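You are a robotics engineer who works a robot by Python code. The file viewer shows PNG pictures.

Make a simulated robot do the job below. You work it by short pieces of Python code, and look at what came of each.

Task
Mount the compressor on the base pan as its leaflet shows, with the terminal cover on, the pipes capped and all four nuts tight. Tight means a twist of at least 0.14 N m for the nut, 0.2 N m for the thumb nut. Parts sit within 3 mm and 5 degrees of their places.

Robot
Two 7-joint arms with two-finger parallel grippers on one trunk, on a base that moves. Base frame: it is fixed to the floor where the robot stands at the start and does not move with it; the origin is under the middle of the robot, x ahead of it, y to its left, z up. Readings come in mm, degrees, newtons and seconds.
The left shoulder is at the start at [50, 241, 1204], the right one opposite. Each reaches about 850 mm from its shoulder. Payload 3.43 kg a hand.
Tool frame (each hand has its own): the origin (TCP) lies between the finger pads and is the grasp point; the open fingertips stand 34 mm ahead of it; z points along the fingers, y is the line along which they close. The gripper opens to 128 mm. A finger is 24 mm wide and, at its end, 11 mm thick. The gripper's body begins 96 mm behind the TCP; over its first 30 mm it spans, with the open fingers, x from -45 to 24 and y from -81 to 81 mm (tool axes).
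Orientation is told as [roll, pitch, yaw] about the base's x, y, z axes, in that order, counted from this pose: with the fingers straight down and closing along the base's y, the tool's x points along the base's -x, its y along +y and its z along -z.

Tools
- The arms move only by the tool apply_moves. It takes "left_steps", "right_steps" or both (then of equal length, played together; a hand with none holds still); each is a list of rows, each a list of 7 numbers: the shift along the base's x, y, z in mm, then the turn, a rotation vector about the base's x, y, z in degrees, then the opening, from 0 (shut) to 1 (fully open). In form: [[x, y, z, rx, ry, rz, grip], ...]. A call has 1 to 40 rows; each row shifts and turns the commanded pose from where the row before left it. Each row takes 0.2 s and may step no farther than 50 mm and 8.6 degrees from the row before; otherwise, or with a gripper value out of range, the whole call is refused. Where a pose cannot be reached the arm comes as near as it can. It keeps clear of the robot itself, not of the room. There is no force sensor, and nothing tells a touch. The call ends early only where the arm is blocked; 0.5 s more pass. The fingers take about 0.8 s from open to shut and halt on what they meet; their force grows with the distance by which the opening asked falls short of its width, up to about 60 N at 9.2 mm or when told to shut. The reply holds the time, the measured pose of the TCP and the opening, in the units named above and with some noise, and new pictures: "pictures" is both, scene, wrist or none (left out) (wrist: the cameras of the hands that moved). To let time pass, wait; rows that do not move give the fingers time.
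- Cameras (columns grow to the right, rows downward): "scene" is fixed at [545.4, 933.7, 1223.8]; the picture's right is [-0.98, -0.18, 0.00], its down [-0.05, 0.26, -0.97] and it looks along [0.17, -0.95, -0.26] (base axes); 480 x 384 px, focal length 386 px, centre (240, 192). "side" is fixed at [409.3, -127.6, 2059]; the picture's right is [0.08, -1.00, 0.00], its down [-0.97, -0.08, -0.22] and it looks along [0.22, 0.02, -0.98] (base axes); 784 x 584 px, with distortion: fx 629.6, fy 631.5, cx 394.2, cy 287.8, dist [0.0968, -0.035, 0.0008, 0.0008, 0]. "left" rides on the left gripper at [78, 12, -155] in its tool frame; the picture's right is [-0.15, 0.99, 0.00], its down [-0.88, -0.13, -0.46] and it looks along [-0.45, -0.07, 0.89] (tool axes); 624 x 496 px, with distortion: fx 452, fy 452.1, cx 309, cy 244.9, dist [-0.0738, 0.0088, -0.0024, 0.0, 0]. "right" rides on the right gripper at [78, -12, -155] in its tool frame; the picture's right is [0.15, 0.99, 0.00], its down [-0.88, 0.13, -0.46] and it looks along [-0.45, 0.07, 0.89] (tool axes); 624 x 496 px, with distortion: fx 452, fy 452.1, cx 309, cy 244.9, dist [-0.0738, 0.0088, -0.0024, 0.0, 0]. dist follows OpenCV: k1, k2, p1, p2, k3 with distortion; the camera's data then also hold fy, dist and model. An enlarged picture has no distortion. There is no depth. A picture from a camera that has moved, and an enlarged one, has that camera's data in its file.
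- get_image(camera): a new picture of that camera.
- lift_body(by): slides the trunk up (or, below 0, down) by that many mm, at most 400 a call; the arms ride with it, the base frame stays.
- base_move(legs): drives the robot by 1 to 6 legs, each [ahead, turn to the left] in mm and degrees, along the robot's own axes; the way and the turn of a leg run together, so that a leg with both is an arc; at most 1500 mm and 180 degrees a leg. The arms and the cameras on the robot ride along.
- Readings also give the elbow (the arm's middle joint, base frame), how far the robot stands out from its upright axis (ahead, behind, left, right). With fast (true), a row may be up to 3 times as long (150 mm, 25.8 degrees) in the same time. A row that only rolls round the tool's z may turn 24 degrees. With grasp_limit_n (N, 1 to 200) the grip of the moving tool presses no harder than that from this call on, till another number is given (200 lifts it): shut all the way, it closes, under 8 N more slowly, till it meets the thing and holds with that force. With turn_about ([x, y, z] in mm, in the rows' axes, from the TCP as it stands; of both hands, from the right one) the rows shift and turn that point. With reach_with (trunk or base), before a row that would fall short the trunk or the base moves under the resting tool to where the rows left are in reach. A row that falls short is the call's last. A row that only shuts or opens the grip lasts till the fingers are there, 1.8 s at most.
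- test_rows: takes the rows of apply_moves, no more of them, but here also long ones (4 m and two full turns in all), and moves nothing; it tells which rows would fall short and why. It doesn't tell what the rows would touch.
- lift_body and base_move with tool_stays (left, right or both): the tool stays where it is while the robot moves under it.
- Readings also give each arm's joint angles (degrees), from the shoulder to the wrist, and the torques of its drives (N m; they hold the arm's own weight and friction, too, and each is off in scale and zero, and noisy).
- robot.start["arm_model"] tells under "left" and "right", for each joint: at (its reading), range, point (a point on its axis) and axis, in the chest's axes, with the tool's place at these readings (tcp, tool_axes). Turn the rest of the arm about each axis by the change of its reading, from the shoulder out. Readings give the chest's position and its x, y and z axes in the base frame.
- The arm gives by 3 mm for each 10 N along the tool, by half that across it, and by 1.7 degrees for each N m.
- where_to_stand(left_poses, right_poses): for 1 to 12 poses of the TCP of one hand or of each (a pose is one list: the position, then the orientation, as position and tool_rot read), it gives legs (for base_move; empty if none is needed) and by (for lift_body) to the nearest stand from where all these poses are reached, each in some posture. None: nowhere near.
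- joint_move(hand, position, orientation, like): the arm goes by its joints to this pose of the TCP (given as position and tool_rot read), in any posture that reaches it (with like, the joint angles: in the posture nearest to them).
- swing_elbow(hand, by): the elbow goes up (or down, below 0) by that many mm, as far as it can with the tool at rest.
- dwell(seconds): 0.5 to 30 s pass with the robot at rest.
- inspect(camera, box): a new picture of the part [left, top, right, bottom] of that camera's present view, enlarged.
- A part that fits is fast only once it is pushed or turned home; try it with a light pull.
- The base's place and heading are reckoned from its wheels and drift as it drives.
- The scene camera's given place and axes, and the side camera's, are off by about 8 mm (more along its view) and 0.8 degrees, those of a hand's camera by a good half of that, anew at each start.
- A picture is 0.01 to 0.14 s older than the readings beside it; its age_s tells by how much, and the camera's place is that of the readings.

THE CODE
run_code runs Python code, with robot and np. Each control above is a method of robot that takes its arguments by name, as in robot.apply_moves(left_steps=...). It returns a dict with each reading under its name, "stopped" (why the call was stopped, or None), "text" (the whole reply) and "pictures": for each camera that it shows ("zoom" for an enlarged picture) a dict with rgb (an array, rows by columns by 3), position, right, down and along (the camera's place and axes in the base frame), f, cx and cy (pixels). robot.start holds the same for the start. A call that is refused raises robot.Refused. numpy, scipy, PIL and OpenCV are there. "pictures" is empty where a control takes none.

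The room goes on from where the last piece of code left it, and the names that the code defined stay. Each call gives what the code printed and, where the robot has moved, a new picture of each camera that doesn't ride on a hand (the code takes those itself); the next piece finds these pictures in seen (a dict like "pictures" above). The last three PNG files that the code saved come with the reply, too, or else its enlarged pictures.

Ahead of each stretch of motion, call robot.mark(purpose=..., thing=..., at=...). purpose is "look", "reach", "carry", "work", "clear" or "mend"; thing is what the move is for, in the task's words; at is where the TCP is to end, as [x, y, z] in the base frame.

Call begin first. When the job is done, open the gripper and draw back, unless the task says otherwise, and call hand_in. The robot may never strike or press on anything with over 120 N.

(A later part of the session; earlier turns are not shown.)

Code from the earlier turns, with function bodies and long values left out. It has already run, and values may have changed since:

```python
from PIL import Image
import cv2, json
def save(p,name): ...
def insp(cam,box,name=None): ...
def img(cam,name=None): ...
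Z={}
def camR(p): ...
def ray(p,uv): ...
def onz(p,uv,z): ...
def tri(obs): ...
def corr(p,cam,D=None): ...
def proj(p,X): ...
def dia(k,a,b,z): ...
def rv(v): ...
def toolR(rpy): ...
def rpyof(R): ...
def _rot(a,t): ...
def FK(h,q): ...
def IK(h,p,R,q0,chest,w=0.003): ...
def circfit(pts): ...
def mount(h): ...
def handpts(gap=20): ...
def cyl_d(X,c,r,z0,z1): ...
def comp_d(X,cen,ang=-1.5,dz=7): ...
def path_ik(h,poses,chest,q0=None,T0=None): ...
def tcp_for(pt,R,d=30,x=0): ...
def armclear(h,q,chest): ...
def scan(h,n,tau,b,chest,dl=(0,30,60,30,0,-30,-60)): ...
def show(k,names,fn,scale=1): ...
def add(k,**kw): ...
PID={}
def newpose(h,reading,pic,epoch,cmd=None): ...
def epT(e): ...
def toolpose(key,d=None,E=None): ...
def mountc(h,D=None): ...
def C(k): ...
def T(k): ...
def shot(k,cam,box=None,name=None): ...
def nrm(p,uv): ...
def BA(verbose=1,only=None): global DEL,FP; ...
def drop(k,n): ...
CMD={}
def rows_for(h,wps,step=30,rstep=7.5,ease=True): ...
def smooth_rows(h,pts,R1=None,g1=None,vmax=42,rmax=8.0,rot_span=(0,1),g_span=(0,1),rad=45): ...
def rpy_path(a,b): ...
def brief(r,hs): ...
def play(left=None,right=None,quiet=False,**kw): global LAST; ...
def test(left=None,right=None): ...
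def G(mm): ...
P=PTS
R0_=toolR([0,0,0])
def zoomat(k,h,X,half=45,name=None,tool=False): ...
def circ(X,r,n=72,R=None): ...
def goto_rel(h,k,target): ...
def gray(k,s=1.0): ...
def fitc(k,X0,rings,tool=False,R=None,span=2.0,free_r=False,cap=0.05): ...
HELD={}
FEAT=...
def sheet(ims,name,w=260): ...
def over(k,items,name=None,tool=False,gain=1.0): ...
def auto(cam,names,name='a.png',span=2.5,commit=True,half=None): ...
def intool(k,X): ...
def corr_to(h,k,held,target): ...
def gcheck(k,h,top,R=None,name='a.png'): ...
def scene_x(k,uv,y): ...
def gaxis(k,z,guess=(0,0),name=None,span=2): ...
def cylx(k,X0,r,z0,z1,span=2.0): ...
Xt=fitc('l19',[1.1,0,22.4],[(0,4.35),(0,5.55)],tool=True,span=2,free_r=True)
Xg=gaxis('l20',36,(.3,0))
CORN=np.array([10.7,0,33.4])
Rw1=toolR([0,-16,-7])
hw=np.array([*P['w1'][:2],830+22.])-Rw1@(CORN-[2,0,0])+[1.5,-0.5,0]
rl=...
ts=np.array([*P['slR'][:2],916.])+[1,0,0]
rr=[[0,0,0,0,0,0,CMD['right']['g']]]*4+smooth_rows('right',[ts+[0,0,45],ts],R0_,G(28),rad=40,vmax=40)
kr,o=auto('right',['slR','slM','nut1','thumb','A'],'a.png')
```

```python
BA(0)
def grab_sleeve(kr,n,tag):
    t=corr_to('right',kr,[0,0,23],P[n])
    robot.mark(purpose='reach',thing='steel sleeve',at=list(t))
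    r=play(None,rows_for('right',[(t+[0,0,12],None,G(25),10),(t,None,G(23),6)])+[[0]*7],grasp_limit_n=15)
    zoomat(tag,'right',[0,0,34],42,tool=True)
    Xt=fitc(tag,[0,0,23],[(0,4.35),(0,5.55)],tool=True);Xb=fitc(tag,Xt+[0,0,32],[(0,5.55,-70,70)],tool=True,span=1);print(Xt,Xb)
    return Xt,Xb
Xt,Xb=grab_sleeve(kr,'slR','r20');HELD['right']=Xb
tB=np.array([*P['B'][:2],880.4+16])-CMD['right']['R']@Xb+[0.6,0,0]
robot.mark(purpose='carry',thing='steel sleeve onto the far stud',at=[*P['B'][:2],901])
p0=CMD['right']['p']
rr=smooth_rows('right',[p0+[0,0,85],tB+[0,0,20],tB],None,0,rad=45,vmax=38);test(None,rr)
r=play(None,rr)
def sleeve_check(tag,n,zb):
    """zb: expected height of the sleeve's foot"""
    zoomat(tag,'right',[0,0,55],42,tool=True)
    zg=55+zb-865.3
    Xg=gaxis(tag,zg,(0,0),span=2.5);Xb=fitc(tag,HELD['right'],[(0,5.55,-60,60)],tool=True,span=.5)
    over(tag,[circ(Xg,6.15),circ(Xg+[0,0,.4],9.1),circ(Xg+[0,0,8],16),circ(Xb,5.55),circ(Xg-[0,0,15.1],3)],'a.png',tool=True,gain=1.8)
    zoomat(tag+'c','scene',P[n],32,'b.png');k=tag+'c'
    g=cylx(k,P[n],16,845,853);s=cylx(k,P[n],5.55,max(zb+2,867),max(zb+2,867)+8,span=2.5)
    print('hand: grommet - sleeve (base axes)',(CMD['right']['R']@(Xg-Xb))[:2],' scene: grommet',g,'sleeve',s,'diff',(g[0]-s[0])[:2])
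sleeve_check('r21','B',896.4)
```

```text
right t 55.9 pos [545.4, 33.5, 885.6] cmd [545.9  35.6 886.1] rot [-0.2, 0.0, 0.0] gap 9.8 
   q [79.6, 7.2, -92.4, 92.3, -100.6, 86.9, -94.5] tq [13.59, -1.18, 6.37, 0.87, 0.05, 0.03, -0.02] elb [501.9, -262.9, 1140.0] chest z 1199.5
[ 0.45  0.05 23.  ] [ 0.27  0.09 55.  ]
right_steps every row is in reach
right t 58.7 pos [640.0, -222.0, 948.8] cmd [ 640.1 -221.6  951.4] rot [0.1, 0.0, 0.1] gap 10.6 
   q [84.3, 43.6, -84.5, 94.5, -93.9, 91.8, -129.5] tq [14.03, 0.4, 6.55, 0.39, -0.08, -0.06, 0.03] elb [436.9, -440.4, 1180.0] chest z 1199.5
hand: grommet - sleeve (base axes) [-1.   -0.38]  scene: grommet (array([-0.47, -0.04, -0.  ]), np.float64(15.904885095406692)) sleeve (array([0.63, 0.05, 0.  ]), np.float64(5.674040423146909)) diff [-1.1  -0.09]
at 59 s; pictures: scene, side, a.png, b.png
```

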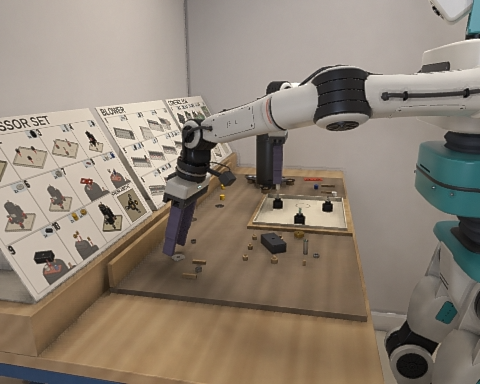

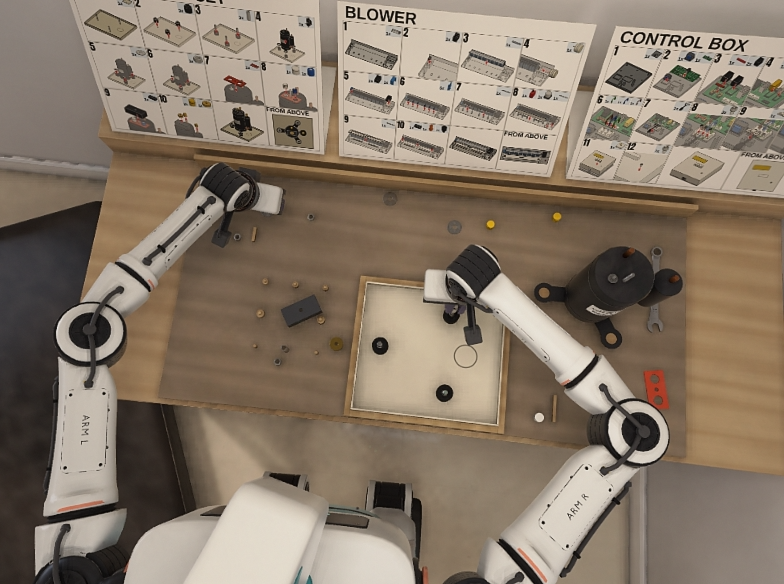

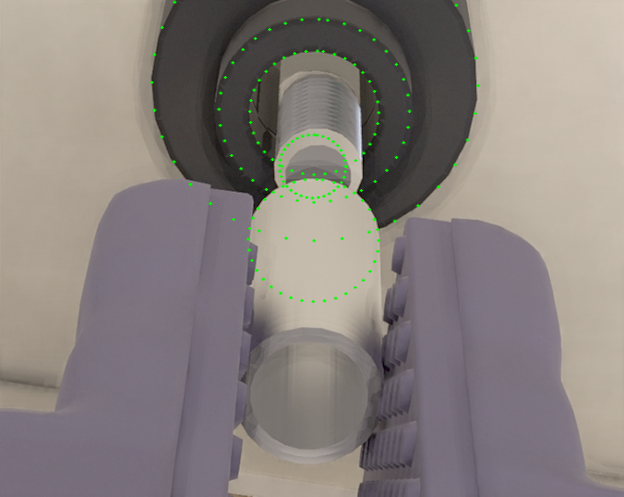

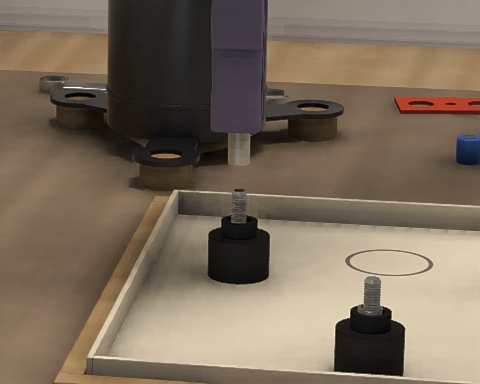

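```python
r=play(None,[[-0.5,-0.15,-5,0,0,0,0],[-0.2,0,-5,0,0,0,0],[0,0,-3,0,0,0,0],[0,0,-3,0,0,0,0],[0,0,-3,0,0,0,0],[0,0,-4,0,0,0,0],[0,0,-4,0,0,0,0]])
sleeve_check('r22','B',868.5)
```

```text
right t 60.5 pos [638.9, -221.7, 923.5] cmd [ 639.4 -221.7  924.4] rot [0.1, -0.2, 0.1] gap 10.6 
   q [81.8, 43.7, -85.7, 94.7, -96.1, 88.9, -129.3] tq [12.55, 0.76, 5.99, 0.77, 0.37, 0.42, 0.03] elb [433.3, -439.6, 1167.0] chest z 1199.5
hand: grommet - sleeve (base axes) [-0.42 -0.3 ]  scene: grommet (array([-0.47, -0.04, -0.  ]), np.float64(15.906151551604514)) sleeve (array([-0.73, -0.06, -0.  ]), np.float64(5.480922060242621)) diff [0.26 0.02]
at 61 s; pictures: scene, side, a.png, b.png
```

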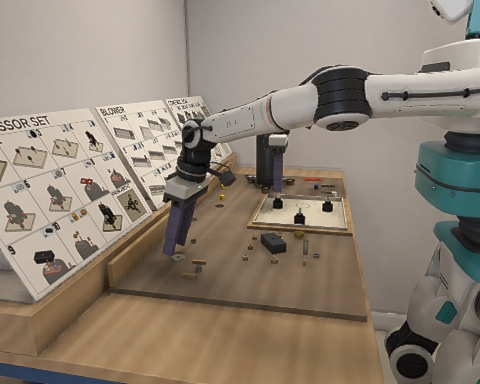

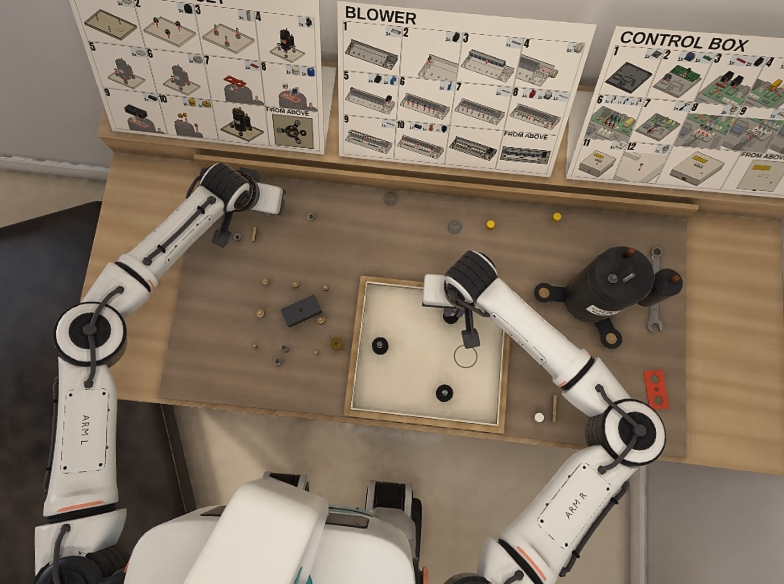

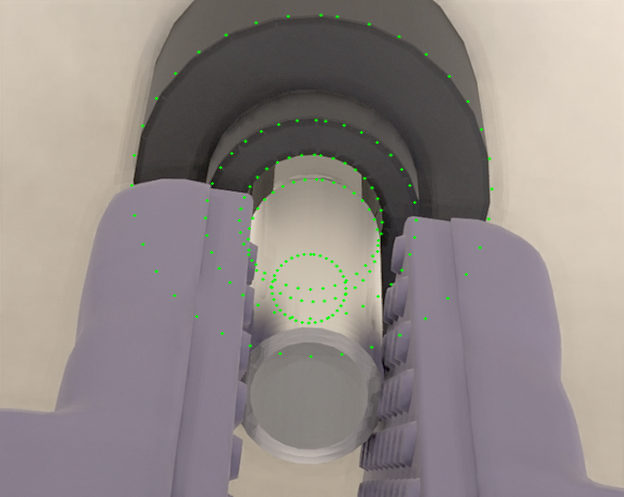

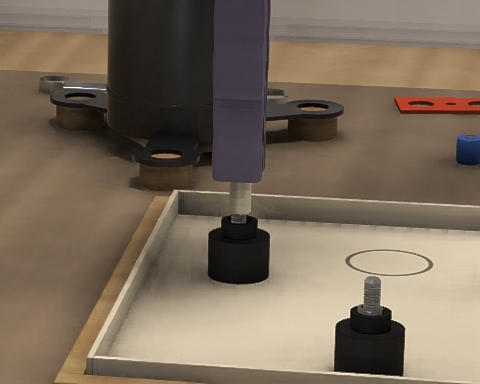

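```python
r=play(None,[[0.25,0,-2,0,0,0,0],[0,0,-3,0,0,0,0],[0,0,-3,0,0,0,0],[0,0,-3,0,0,0,0],[0,0,-2,0,0,0,0],[0,0,-2,0,0,0,0]])
sleeve_check('r23','B',854.5)
```

```text
right t 62.1 pos [640.0, -221.6, 908.2] cmd [ 639.7 -221.7  909.4] rot [0.1, 0.0, 0.2] gap 10.6 
   q [80.3, 43.4, -86.3, 93.9, -97.2, 87.4, -129.7] tq [13.55, 0.0, 6.41, 0.26, -0.02, 0.02, -0.01] elb [431.9, -442.9, 1158.7] chest z 1199.5
hand: grommet - sleeve (base axes) [0.13 0.35]  scene: grommet (array([-0.47, -0.04, -0.  ]), np.float64(15.903349452512263)) sleeve (array([-1.03, -0.08, -0.  ]), np.float64(5.31489697773666)) diff [0.56 0.04]
at 62 s; pictures: scene, side, a.png, b.png
```

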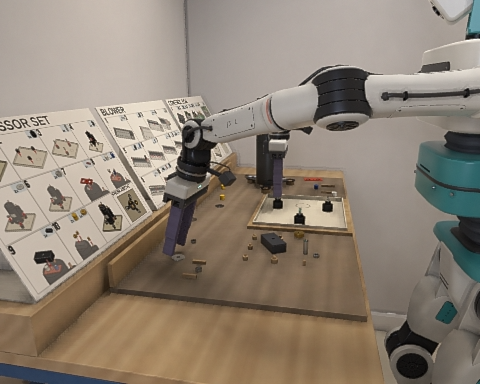

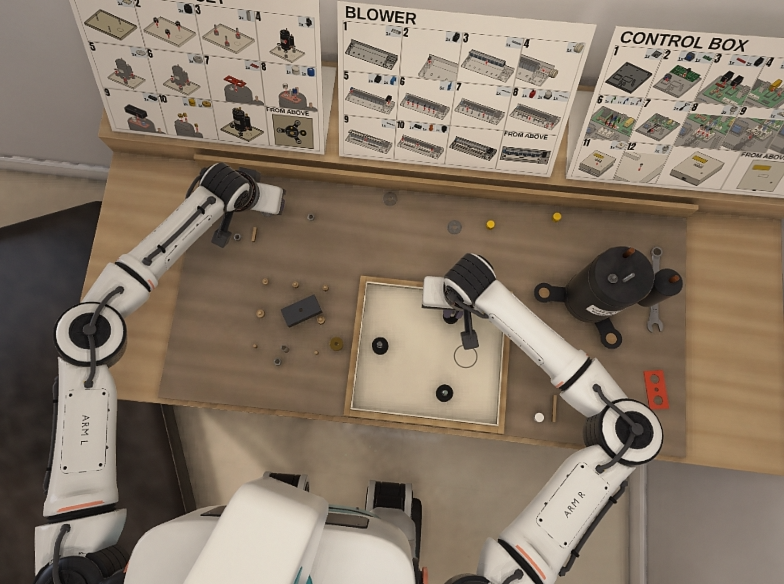

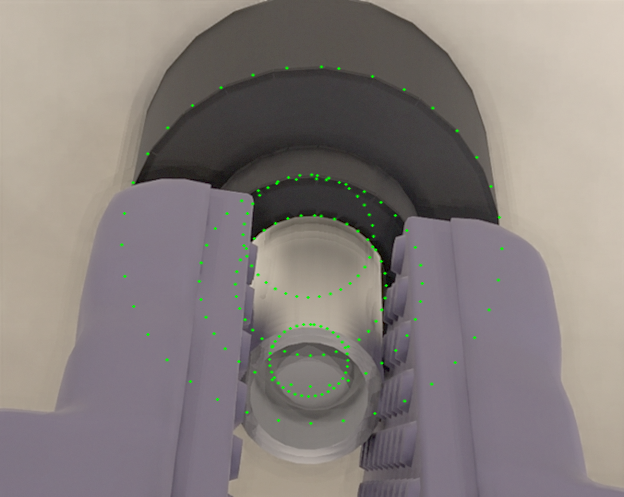

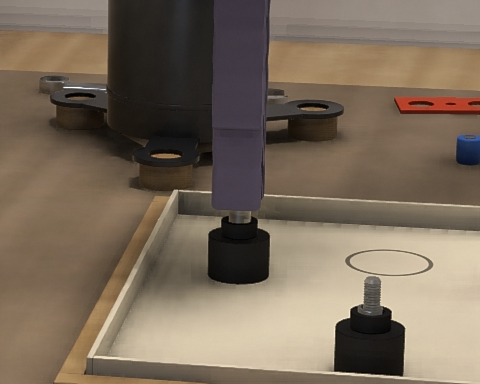

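```python
r=play(None,[[0.1,0,-2.5,0,0,0,0],[0,0,-2.5,0,0,0,0],[0,0,-2,0,0,0,0],[0,0,0,0,0,0,G(22)]],quiet=True)
zoomat('r24','right',[0,0,35],42,'c.png',tool=True)
ts=np.array([*P['slM'][:2],916.])+[1,0.3,0]
robot.mark(purpose='reach',thing='third steel sleeve',at=list(ts))
rr=smooth_rows('right',[CMD['right']['p']+[0,0,50],ts+[0,0,30],ts],R0_,G(28),rad=30,vmax=40,g_span=(0.3,0.8));test(None,rr)
r=play(None,rr)
kr,o=auto('right',['slM','nut1','thumb'],'a.png');BA(0)
```

```text
right_steps every row is in reach
right t 66.7 pos [546.7, 95.5, 914.6] cmd [548.   95.4 916. ] rot [-0.1, -0.2, -0.1] gap 30.5 
   q [81.6, -3.8, -89.9, 81.6, -98.5, 89.6, -94.5] tq [14.09, -0.98, 6.47, 0.75, 0.08, 0.01, -0.04] elb [502.8, -201.0, 1156.2] chest z 1202.5
slM [0.37 0.23]; nut1 [0.45 0.25]; thumb [0.39 0.33];
at 67 s; pictures: scene, side, c.png, a.png
```

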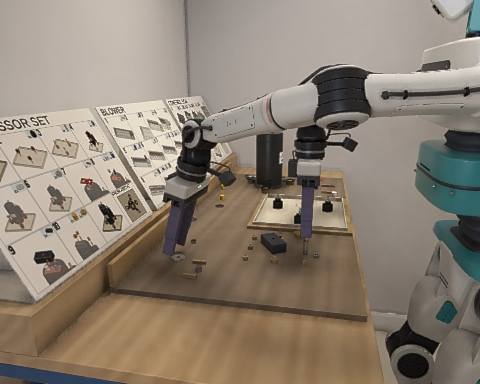

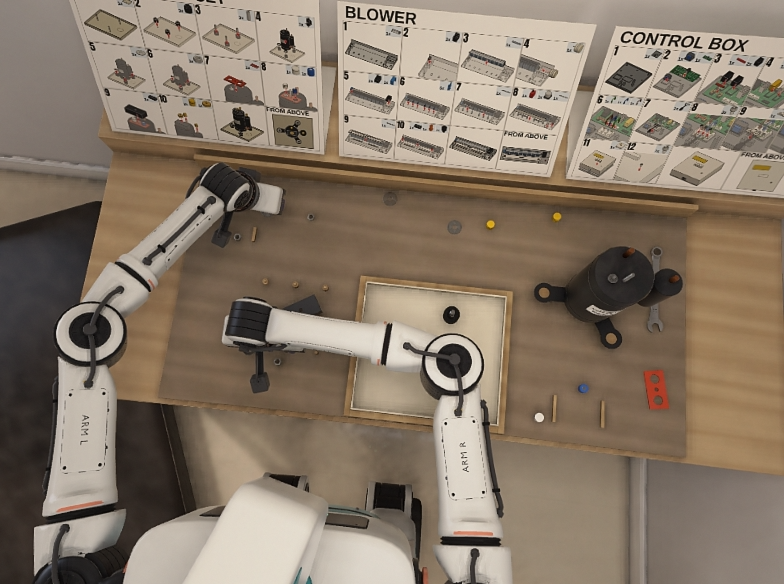

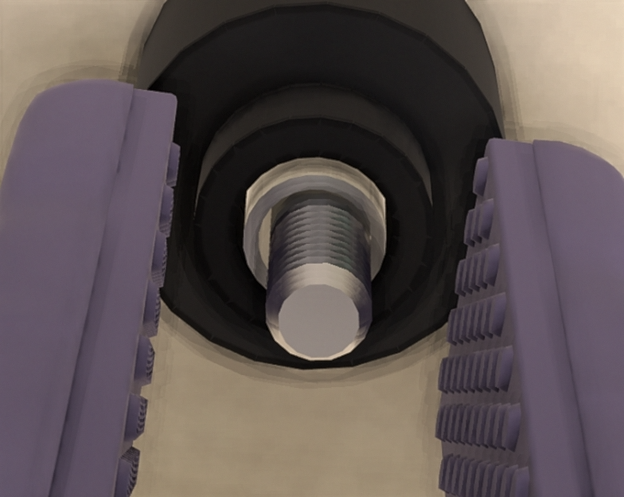

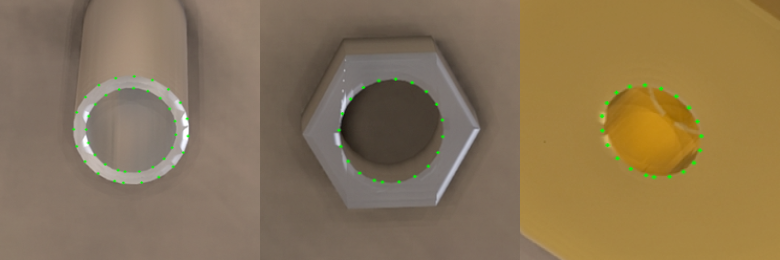

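```python
NUTPIC={'nut1':o['nut1']}
Xt,Xb=grab_sleeve(kr,'slM','r25');HELD['right']=Xb
tC=np.array([*P['C'][:2],880.4+16])-CMD['right']['R']@Xb+[0.2,-0.3,0.7]
robot.mark(purpose='carry',thing='steel sleeve onto the near stud',at=[*P['C'][:2],901])
p0=CMD['right']['p']
rr=smooth_rows('right',[p0+[0,0,85],tC+[0,0,20],tC],None,0,rad=45,vmax=38);test(None,rr)
r=play(None,rr)
sleeve_check('r26','C',896.4)
print('stud',cylx('r26c',P['C'],4,870,878))
Xs=fitc('r26',[0.3,0,71],[(0,3,-80,80),(1,4,-80,80)],tool=True,span=2);print(CMD['right']['R']@(Xs-Xb))
```

```text
right t 69.1 pos [547.3, 95.6, 885.8] cmd [547.8  95.  886.2] rot [0.4, -0.2, -0.2] gap 10.7 
   q [78.9, -3.7, -92.2, 80.5, -100.7, 86.4, -95.3] tq [13.69, -1.56, 6.31, 0.94, 0.02, 0.03, -0.03] elb [499.9, -200.4, 1142.3] chest z 1202.5
[ 0.95  0.12 23.  ] [ 0.77 -0.29 55.  ]
right_steps every row is in reach
right t 72.1 pos [487.7, -217.0, 952.2] cmd [ 488.1 -217.2  952.1] rot [0.1, 0.0, 0.0] gap 10.7 
   q [80.9, 58.4, -83.0, 130.7, -94.1, 92.4, -108.2] tq [10.04, -0.13, 5.16, 0.02, 0.06, 0.11, 0.02] elb [375.0, -494.0, 1175.7] chest z 1202.6
hand: grommet - sleeve (base axes) [ 0.45 -0.93]  scene: grommet (array([-0.06,  0.  , -0.  ]), np.float64(15.846849413097143)) sleeve (array([ 0.65, -0.03,  0.  ]), np.float64(3.882834646988426)) diff [-0.71  0.04]
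stud (array([-0.35,  0.02, -0.  ]), np.float64(3.6204518600015367))
[  0.25  -0.52 -16.  ]
at 72 s; pictures: scene, side, a.png, b.png
```

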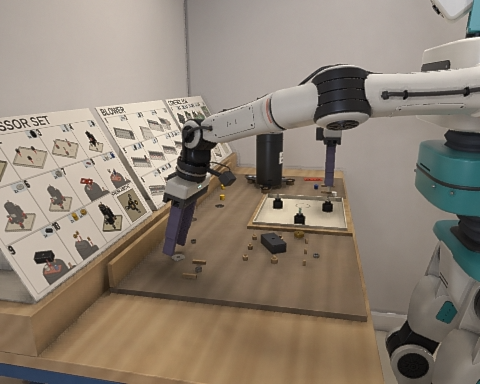

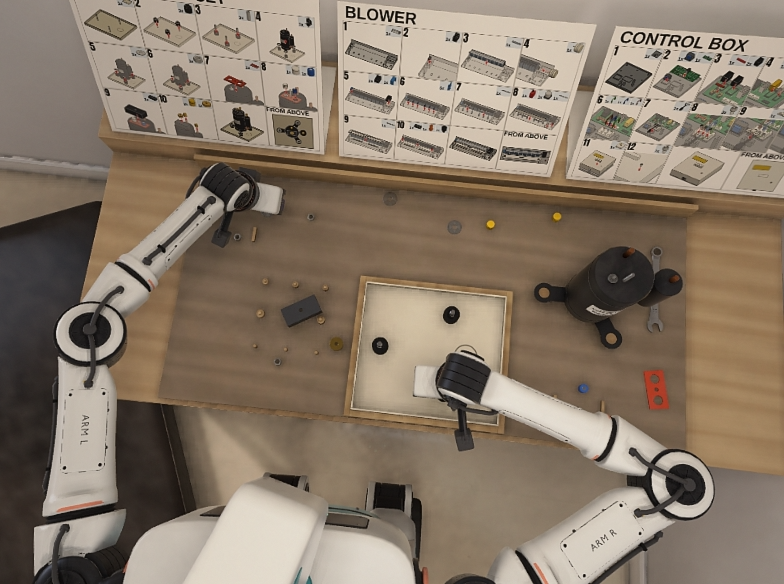

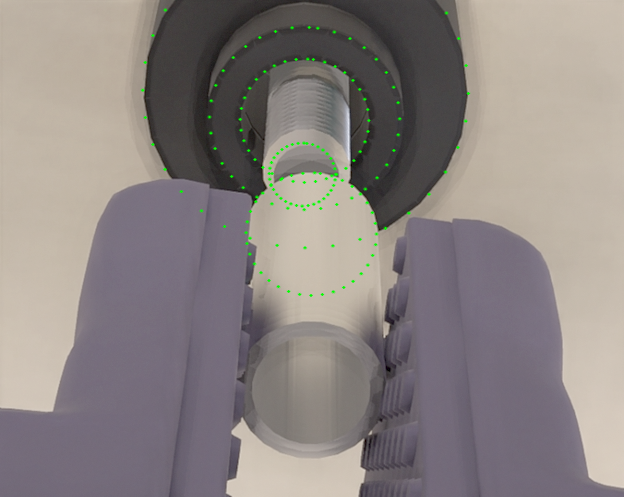

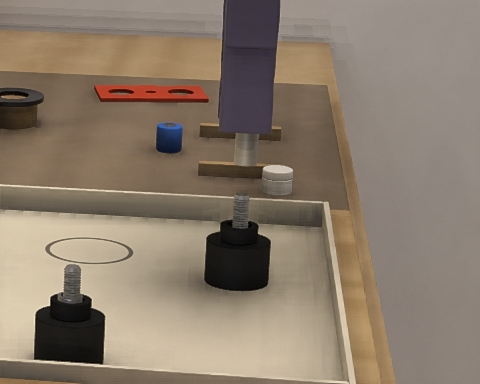

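```python
r=play(None,[[0.6,-0.7,-5,0,0,0,0],[0.1,0,-5,0,0,0,0],[0,0,-3,0,0,0,0],[0,0,-3,0,0,0,0],[0,0,-3,0,0,0,0],[0,0,-4,0,0,0,0],[0,0,-4.5,0,0,0,0]])
sleeve_check('r27','C',869)
im=over('r27c',[],gain=1.3)[170:290,170:310];Image.fromarray(cv2.resize(im,None,fx=5,fy=5,interpolation=cv2.INTER_CUBIC)).save('b.png')
```

```text
right t 73.8 pos [487.6, -218.0, 923.8] cmd [ 488.8 -217.9  924.6] rot [0.0, 0.0, -0.1] gap 10.6 
   q [77.5, 58.5, -85.2, 129.9, -98.7, 89.7, -108.7] tq [9.57, 0.4, 5.47, 0.67, -0.06, 0.03, -0.01] elb [376.4, -497.5, 1164.7] chest z 1202.5
hand: grommet - sleeve (base axes) [-0.55  0.27]  scene: grommet (array([-0.06,  0.  , -0.  ]), np.float64(15.850903189567045)) sleeve (array([ 0.22, -0.01,  0.  ]), np.float64(5.280991667289506)) diff [-0.29  0.01]
at 74 s; pictures: scene, side, a.png, b.png
```

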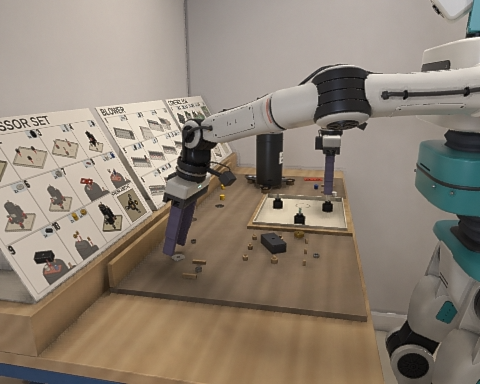

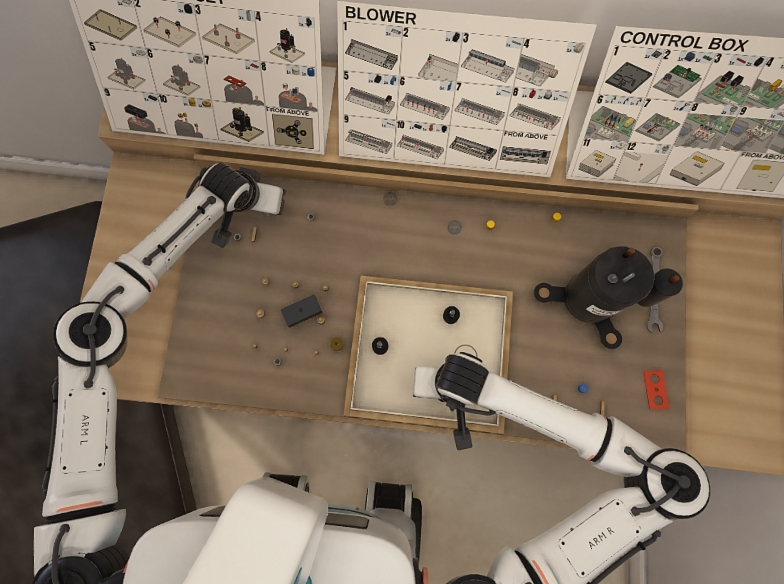

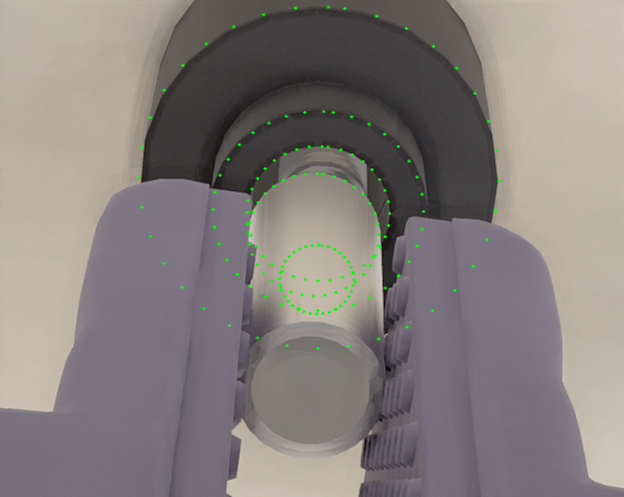

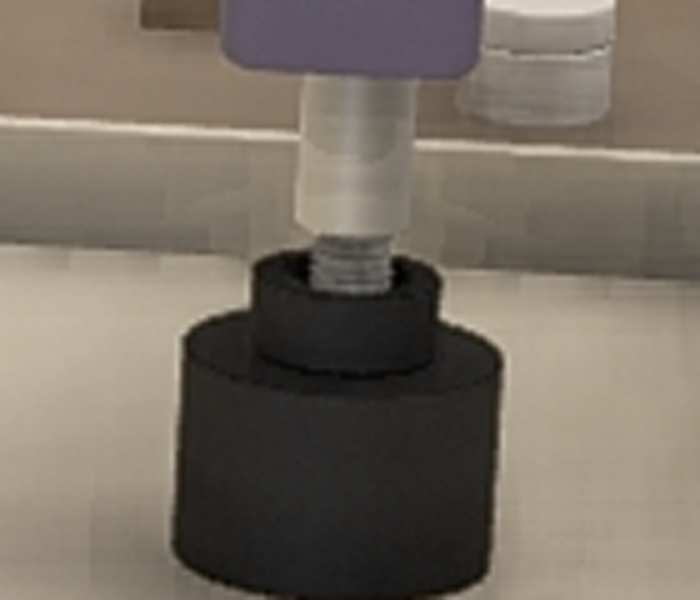

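```python
r=play(None,[[0,0.25,-2,0,0,0,0],[0,0,-3,0,0,0,0],[0,0,-3,0,0,0,0],[0,0,-3,0,0,0,0],[0,0,-2,0,0,0,0],[0,0,-2,0,0,0,0]])
sleeve_check('r28','C',854.5)
```

```text
right t 75.4 pos [487.5, -217.6, 908.9] cmd [ 488.8 -217.6  909.6] rot [0.0, 0.0, -0.1] gap 10.6 
   q [75.7, 58.3, -86.4, 129.4, -101.3, 88.1, -108.9] tq [9.21, 0.41, 5.37, 0.93, 0.01, 0.03, -0.02] elb [373.1, -495.6, 1160.6] chest z 1202.5
hand: grommet - sleeve (base axes) [ 0.08 -0.05]  scene: grommet (array([-0.06,  0.  , -0.  ]), np.float64(15.85343036106693)) sleeve (array([-0.33,  0.02, -0.  ]), np.float64(5.73418200694911)) diff [ 0.27 -0.01]
at 75 s; pictures: scene, side, a.png, b.png
```

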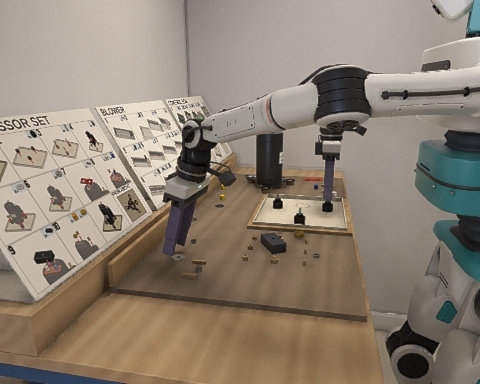

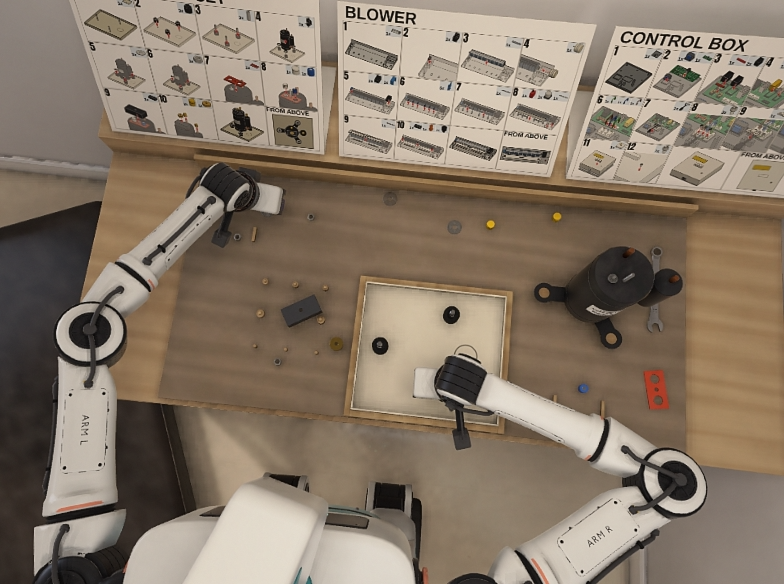

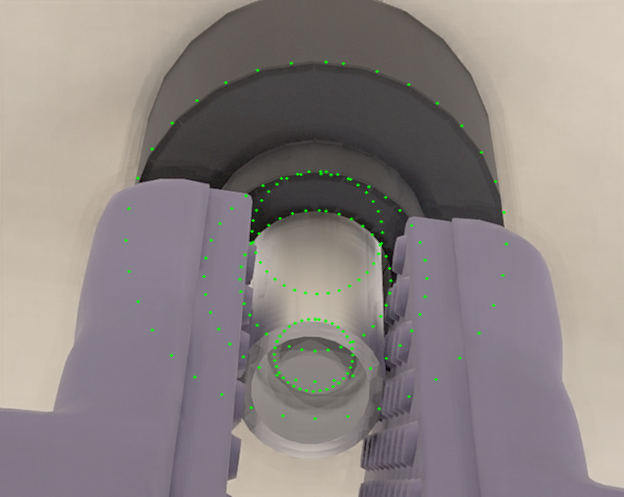

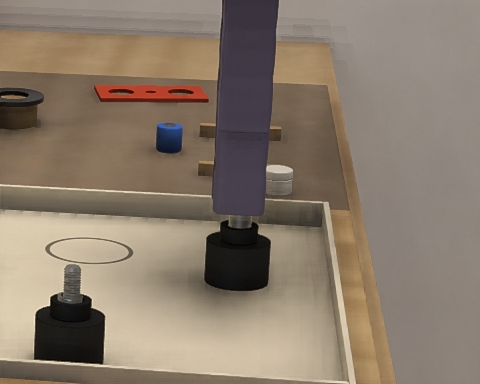

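```python
r=play(None,[[0,0,-2.5,0,0,0,0],[0,0,-2.5,0,0,0,0],[0,0,-2.5,0,0,0,0],[0,0,0,0,0,0,G(22)]],quiet=True)
zoomat('r29','right',[0,0,35],42,'c.png',tool=True)
for n in('fA','fC'): FEAT[n]=[(0,10.4),(0,20)]
_,o=auto('side',['fA','fC','cstud','pipe1','pipe2'],'a.png');BA(0)
cen=(P['A']+P['B']+P['C'])[:2]/3
ang=np.degrees(np.arctan2(*(P['fA']-P['fC'])[1::-1])-np.arctan2(*(P['A']-P['C'])[1::-1]))
cc=((P['fA']+P['fC'])/2)[:2]+rv([0,0,ang])[:2,:2]@(cen-((P['A']+P['C'])/2)[:2]);print(cen,cc,ang,P['fA'],P['fC'])
Rc=toolR([0,0,-91.6])
p0=CMD['right']['p']
rr=smooth_rows('right',[p0+[0,0,90],[575,-330,1120],[*cc,1118]],Rc,1.0,rot_span=(0.15,0.9),g_span=(0.25,0.8),rad=70);print(len(rr));test(None,rr)
full=rr+[[0,0,-41,0,0,0,1]]*3+[[0,0,40,0,0,0,0]]*2+[[*((cen-cc)/8),0,0,0,0,0]]*8+[[0,0,-36,0,0,0,0]]*2
test(None,full)
```

```text
fA [ 0.31 -0.25]; fC [ 0.27 -0.02]; cstud [ 0.86 -0.84]; pipe1 [ 0.39 -0.64]; pipe2 [0.35 0.37]; 
[ 564.4  -175.41] [ 695.41 -488.62] 0.045867439122343694 [ 697.8  -400.75  850.18] [ 618.11 -530.48  850.2 ]
16
right_steps every row is in reach
right_steps every row is in reach
at 77 s; pictures: scene, side, c.png, a.png
```

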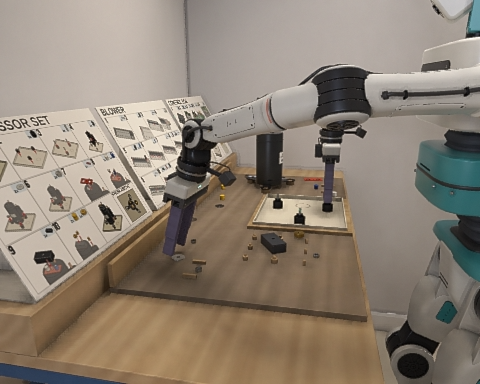

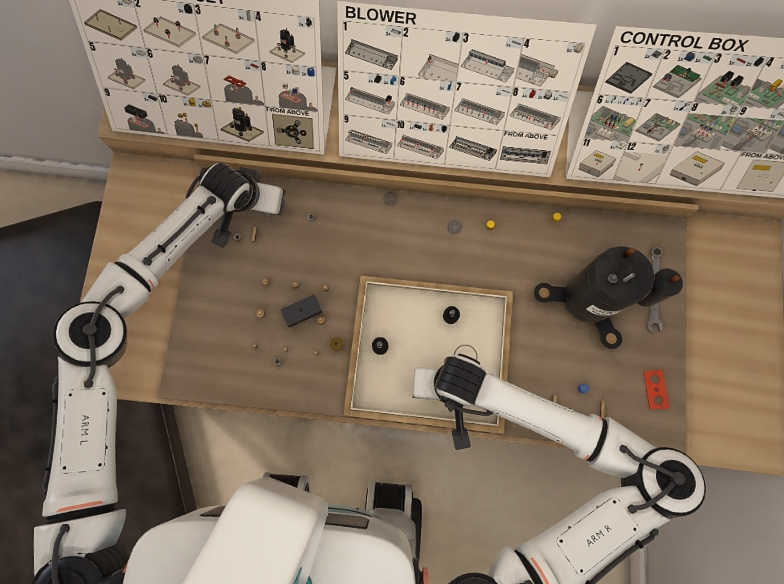

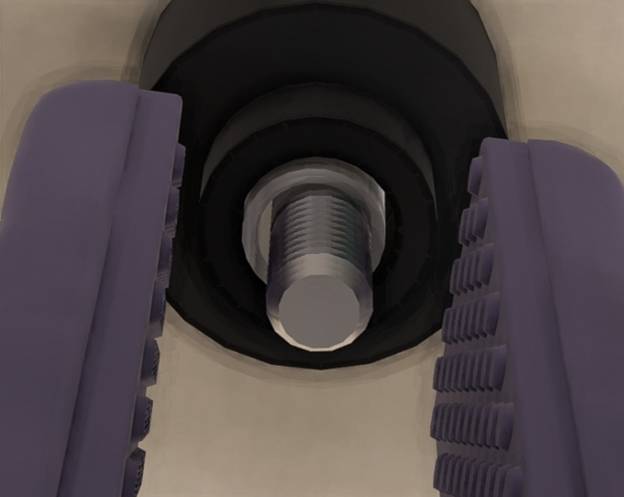

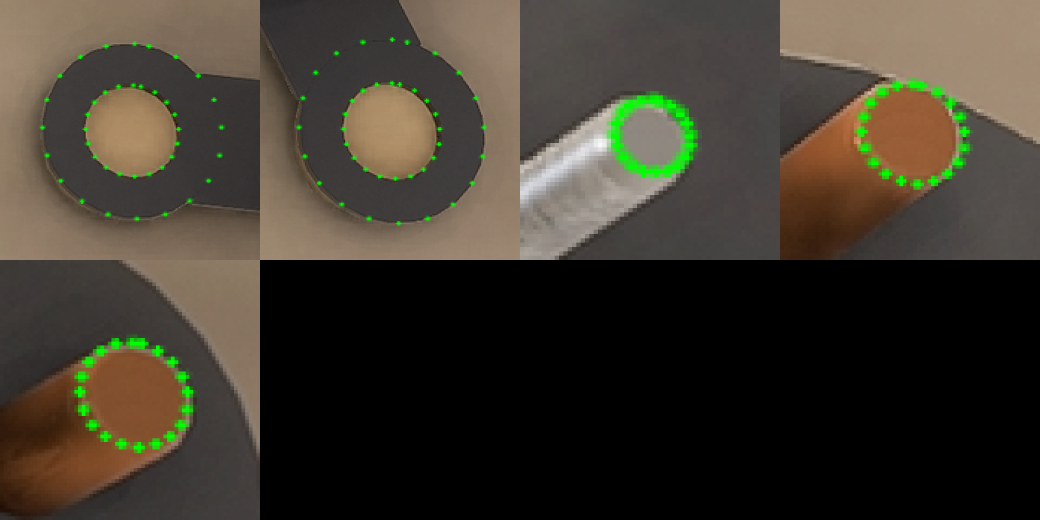

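```python
def clearance(h,rows,cenxy,dz=0):
    p,R=CMD[h]['p'].copy(),CMD[h]['R'].copy();out=[]
    for x in rows:
        for s in range(2):
            p=p+np.array(x[:3])/2;R=rv(np.array(x[3:6])/2)@R
            out.append(comp_d(p+handpts(max(x[6]*128,8))@R.T,cenxy,dz=dz).min())
    return np.round(out[1::2]),round(min(out),1)
print(clearance('right',rr,cc,-2))
robot.mark(purpose='reach',thing='compressor',at=[*cc,995])
r=play(None,rr)
shot('r30','right',None,'a.png')
kr,o=auto('right',['cstud','pipe1','pipe2','fA'],'b.png')
```

```text
(array([224., 223., 222., 220., 217., 202., 183., 162., 140., 111.,  80.,  56.,  46.,  25.,  22.,  31.]), np.float64(20.6))
right t 80.4 pos [693.5, -487.3, 1118.4] cmd [ 695.4 -488.6 1118. ] rot [0.1, 0.2, -91.7] gap 127.6 
   q [106.1, 48.1, -87.0, 46.2, -92.4, 108.2, -90.4] tq [14.72, -2.35, 4.2, 0.3, -0.06, -0.07, 0.05] elb [409.6, -459.1, 1258.7] chest z 1198.4
cstud [-0.59 -0.29]; pipe1 [-0.21  0.25]; pipe2 [-0.74 -0.41]; fA [ 0.02 -1.29];
at 80 s; pictures: scene, side, a.png, b.png
```

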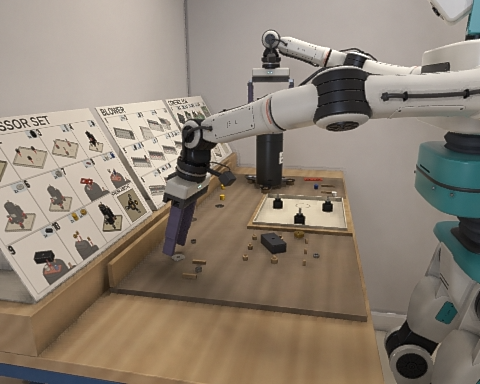

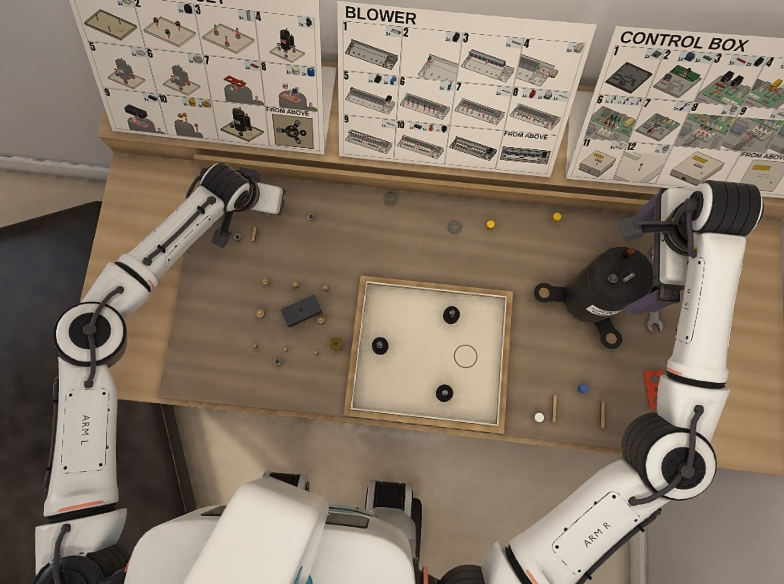

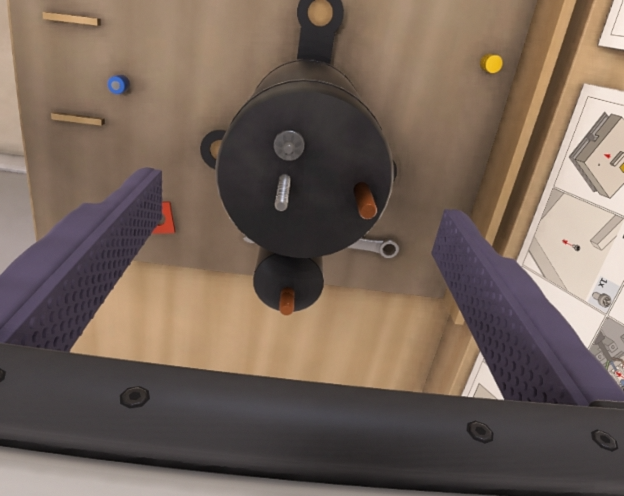

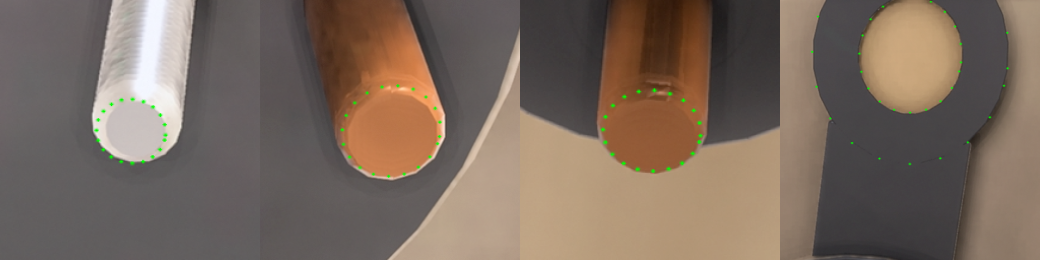

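```python
for n,rg in(('cstud',[(0,2.0)]),('pipe1',[(0,3.6)]),('pipe2',[(0,3.6)])):
    k,X=o[n];X,dr,s=fitc(k,X,rg,free_r=True,span=1);print(n,X-P[n],rg[0][1]+dr,s);add(k,**{n:tuple(proj(C(k),X))})
_,o2=auto('right',['blue','y2'],'b.png')
shot('r31','right',[215,85,395,260]);over('r31',[],'a.png',gain=1.6)
zoomat('s21','side',P['term'],49);over('s21',[],'c.png',gain=1.6)
```

```text
cstud [-0.29 -0.32  0.  ] 2.095833333333333 0.7739478894118338
pipe1 [-0.04 -0.09  0.  ] 3.6958333333333333 0.9387210976219182
pipe2 [-0.8  -0.32  0.  ] 4.179166666666667 0.8209949289346471
blue [ 0.02 -1.41]; y2 [ 0.2  -0.68];
at 80 s; pictures: b.png, a.png, c.png
```

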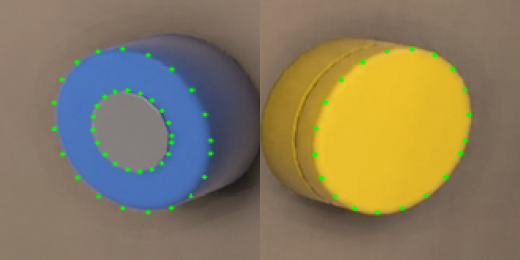

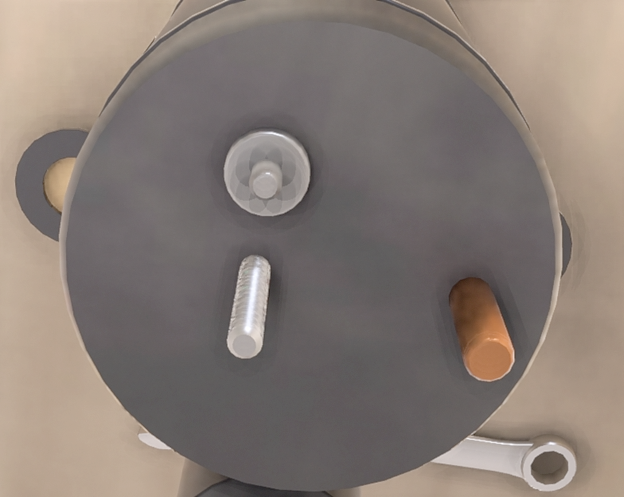

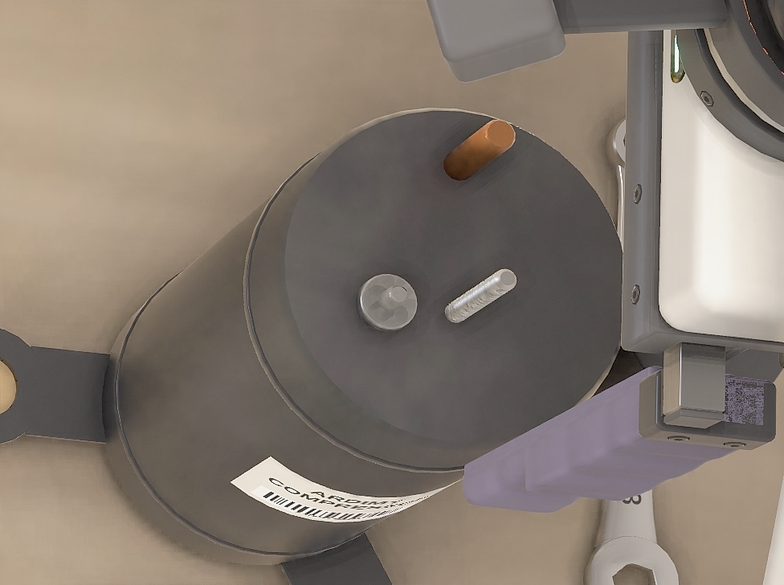

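```python
add('r31',term=(264.5,185),tbase=(267,173.5));add('s21',term=(396,294),tbase=(388,300.5))
BA(1,only=['cstud','pipe1','pipe2','term','tbase','fA','fC','blue','white','gask','y1','y2','A','B','C'])
X,dr,s=fitc('r31',[*cc,1038.5],[(0,46.5,20,160)],free_r=True,span=2);print(X,46.5+dr,s)
print('stud base',tri([(C('r31'),(255,269)),(C('s21'),(454,313))]),tri([(C('r31'),(471,299)),(C('s21'),(458,166))]))
cc=((P['fA']+P['fC'])/2)[:2]+(cen-((P['A']+P['C'])/2)[:2]);print(cc,toolpose(PID[kr])[0])
COMP0={n:P[n].copy() for n in('cstud','pipe1','pipe2','term','tbase','fA','fC')};cc0=cc.copy()
```

```text
cost 85.3 604 FP [11.6  64.57 33.66] EP {0: array([-2.02, -0.48, -0.15]), 1: array([0., 0., 0.])}
side [-2.21 -0.83 -8.27  0.26  0.14  0.04] sd [2.04 1.68 1.37 0.08 0.09 0.05]
scene [-0.61 10.12  5.78 -0.71 -0.1   0.24] sd [1.37 1.4  1.31 0.06 0.06 0.06]
left [-1.93  0.83 -0.57  0.22 -0.14 -0.02] sd [0.29 0.37 1.1  0.07 0.06 0.05]
right [ 3.57 -1.47 -3.78 -0.05 -0.08  0.19] sd [0.26 0.33 1.08 0.06 0.06 0.05]
s1 {'slL': 0.2, 'slM': 0.1, 'slR': 0.5, 'nut1': 0.3, 'thumb': 0.1, 'covH': 0.5, 'cov1': 0.1, 'cov2': 0.6, 'cov3': 1.1, 'cov4': 0.7, 'p1': 0.2, 'p2': 0.5, 'p3': 0.7, 'p4': 0.3}
l6 {'cov2': 0.3, 'p3': 0.8, 'p4': 0.6, 'w1': 0.4, 'nut3': 0.3, 'nut2': 0.1, 'w2': 0.1, 'g2': 0.4}
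c1 {'A': 0.7, 'B': 0.4, 'C': 0.5, 'ring': 0.2}
s3 {'blue': 0.1, 'white': 0.2, 'gask': 0.2, 'cstud': 0.2, 'pipe1': 0.3, 'pipe2': 1.4, 'fA': 0.8, 'fC': 0.5, 'term': 0.4}
A [566.64 -87.56 881.06] [0.47 0.23 1.06]
B [ 639.07 -221.52  881.07] [0.47 0.27 1.07]
C [ 486.87 -217.17  881.15] [0.45 0.28 1.07]
blue [ 518.7  -480.91  847.43] [0.57 0.57 1.34]
white [ 458.1  -398.59  845.14] [0.59 0.61 1.4 ]
gask [ 529.59 -618.97  835.31] [0.69 0.95 1.56]
cstud [ 684.44 -488.94 1077.19] [0.53 0.56 1.26]
pipe1 [ 727.54 -490.07 1069.04] [0.56 0.6  1.32]
pipe2 [ 693.21 -569.02 1046.88] [0.57 0.71 1.27]
y1 [ 832.11 -290.84  846.49] [0.68 0.51 1.22]
y2 [ 858.82 -423.32  846.51] [0.67 0.56 1.22]
fA [ 697.78 -401.25  850.06] [0.53 0.47 1.2 ]
fC [ 617.98 -530.93  850.09] [0.61 0.67 1.21]
term [ 684.93 -468.51 1050.  ] [0.53 0.52 1.26]
tbase [ 685.06 -468.34 1042.84] [0.53 0.62 1.79]
[ 695.72 -486.36 1038.5 ] 47.4125 0.7113798346276539
stud base (array([ 684.44, -488.89, 1037.14]), [0.0, 0.0]) (array([ 728.03, -490.92, 1034.79]), [0.1, 0.1])
[ 695.53 -489.14] [ 694.77 -488.25 1118.24]
at 80 s; pictures: none, as the robot has not moved
```

```python
t=corr_to('right',kr,[0,0,0],[*cc,996]);print(t)
rr=rows_for('right',[(t+[0,0,20],None,1,34),(t,None,G(116),12)])+[[0]*7]
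r=play(None,rr,grasp_limit_n=200)
TQ0=np.array(r['right_joint torques'])
zoomat('r32','right',[0,0,-45],110,'a.png',tool=True);zoomat('c20','scene',[*cc,860],32)
robot.mark(purpose='carry',thing='compressor onto the three grommets',at=[*cen,1006])
r=play(None,[[0,0,5,0,0,0,0],[0,0,8,0,0,0,0],[0,0,12,0,0,0,0],[0,0,10,0,0,0,0]])
zoomat('r33','right',[0,0,-45],110,'b.png',tool=True);zoomat('c21','scene',[*cc,860],32,'c.png')
```

```text
[ 696.16 -489.5   995.76]
right t 83.0 pos [695.0, -491.1, 994.3] cmd [ 696.2 -489.5  995.8] rot [-0.2, 0.0, -91.5] gap 99.6 
   q [92.4, 53.8, -87.3, 55.9, -91.4, 94.7, -86.4] tq [14.3, -1.15, 5.35, -0.12, 0.01, 0.0, 0.01] elb [396.3, -480.8, 1209.7] chest z 1198.4
right t 84.3 pos [695.8, -493.0, 1021.9] cmd [ 696.2 -489.5 1030.8] rot [-1.2, 0.6, -91.6] gap 99.6 
   q [95.6, 52.9, -86.5, 53.8, -91.4, 99.3, -87.4] tq [32.84, -3.07, 14.81, 0.97, -0.09, 0.09, -0.06] elb [400.9, -476.4, 1219.7] chest z 1198.0
at 84 s; pictures: scene, side, a.png, b.png, c.png
```

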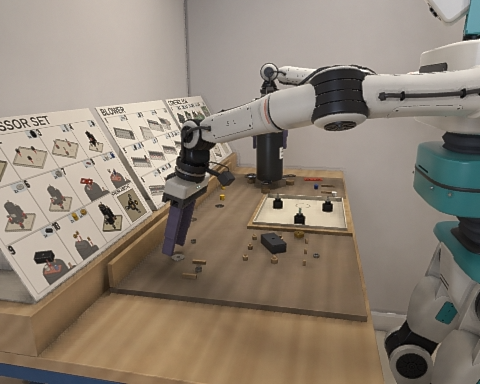

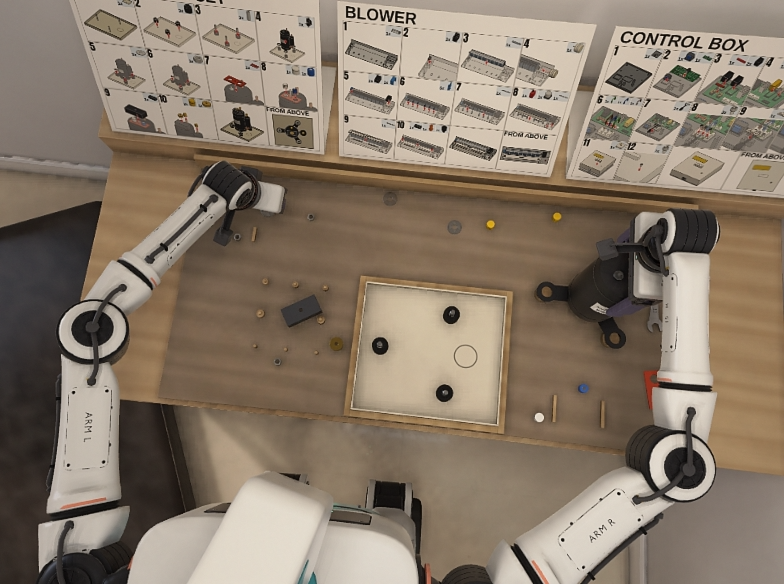

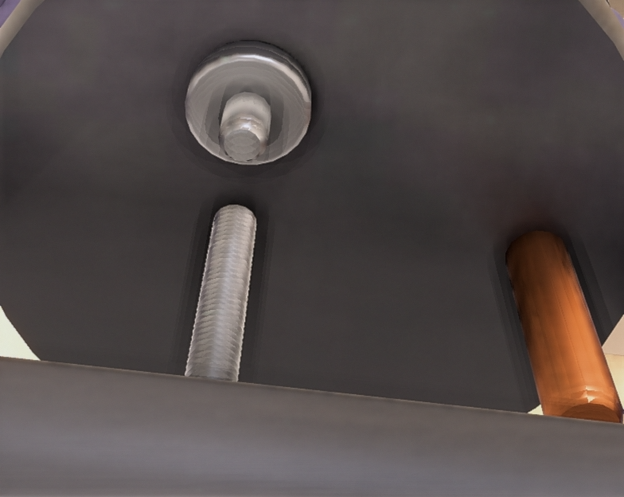

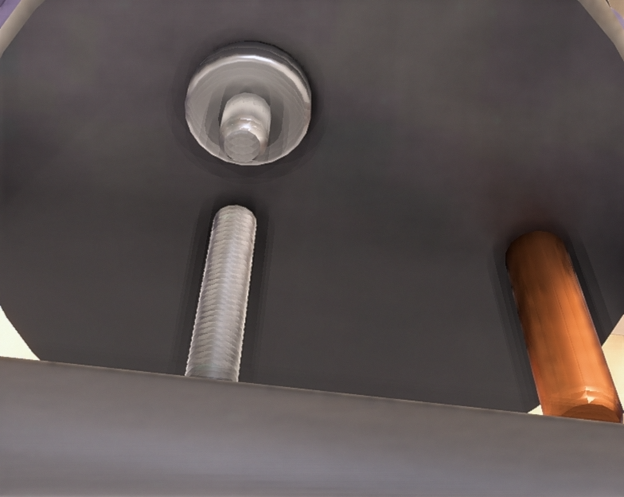

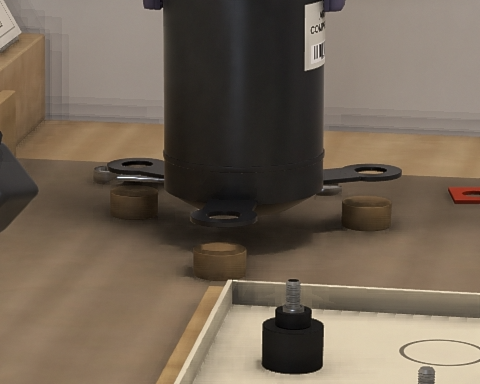

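```python
p0=CMD['right']['p']
rr=smooth_rows('right',[[p0[0],p0[1],1074],[*cen,1074],[cen[0]+1,cen[1]+2,1050]],rv([0.8,-0.3,0])@CMD['right']['R'],0,rad=22,vmax=26);print(len(rr));test(None,rr)
r=play(None,rr)
zoomat('c22','scene',[*cen,880],40,'a.png');zoomat('s22','side',[530,-150,880],60,'b.png');shot('r34','right',None,'c.png')
```

```text
19
right_steps every row is in reach
right t 89.6 pos [565.5, -173.7, 1049.2] cmd [ 565.4 -173.4 1050. ] rot [-0.5, 0.6, -91.4] gap 99.6 
   q [98.9, 43.3, -83.6, 109.8, -79.2, 99.0, -20.9] tq [29.76, -0.71, 19.9, -3.28, -0.03, 0.12, 0.03] elb [431.2, -442.7, 1234.8] chest z 1195.6
at 90 s; pictures: scene, side, a.png, b.png, c.png
```

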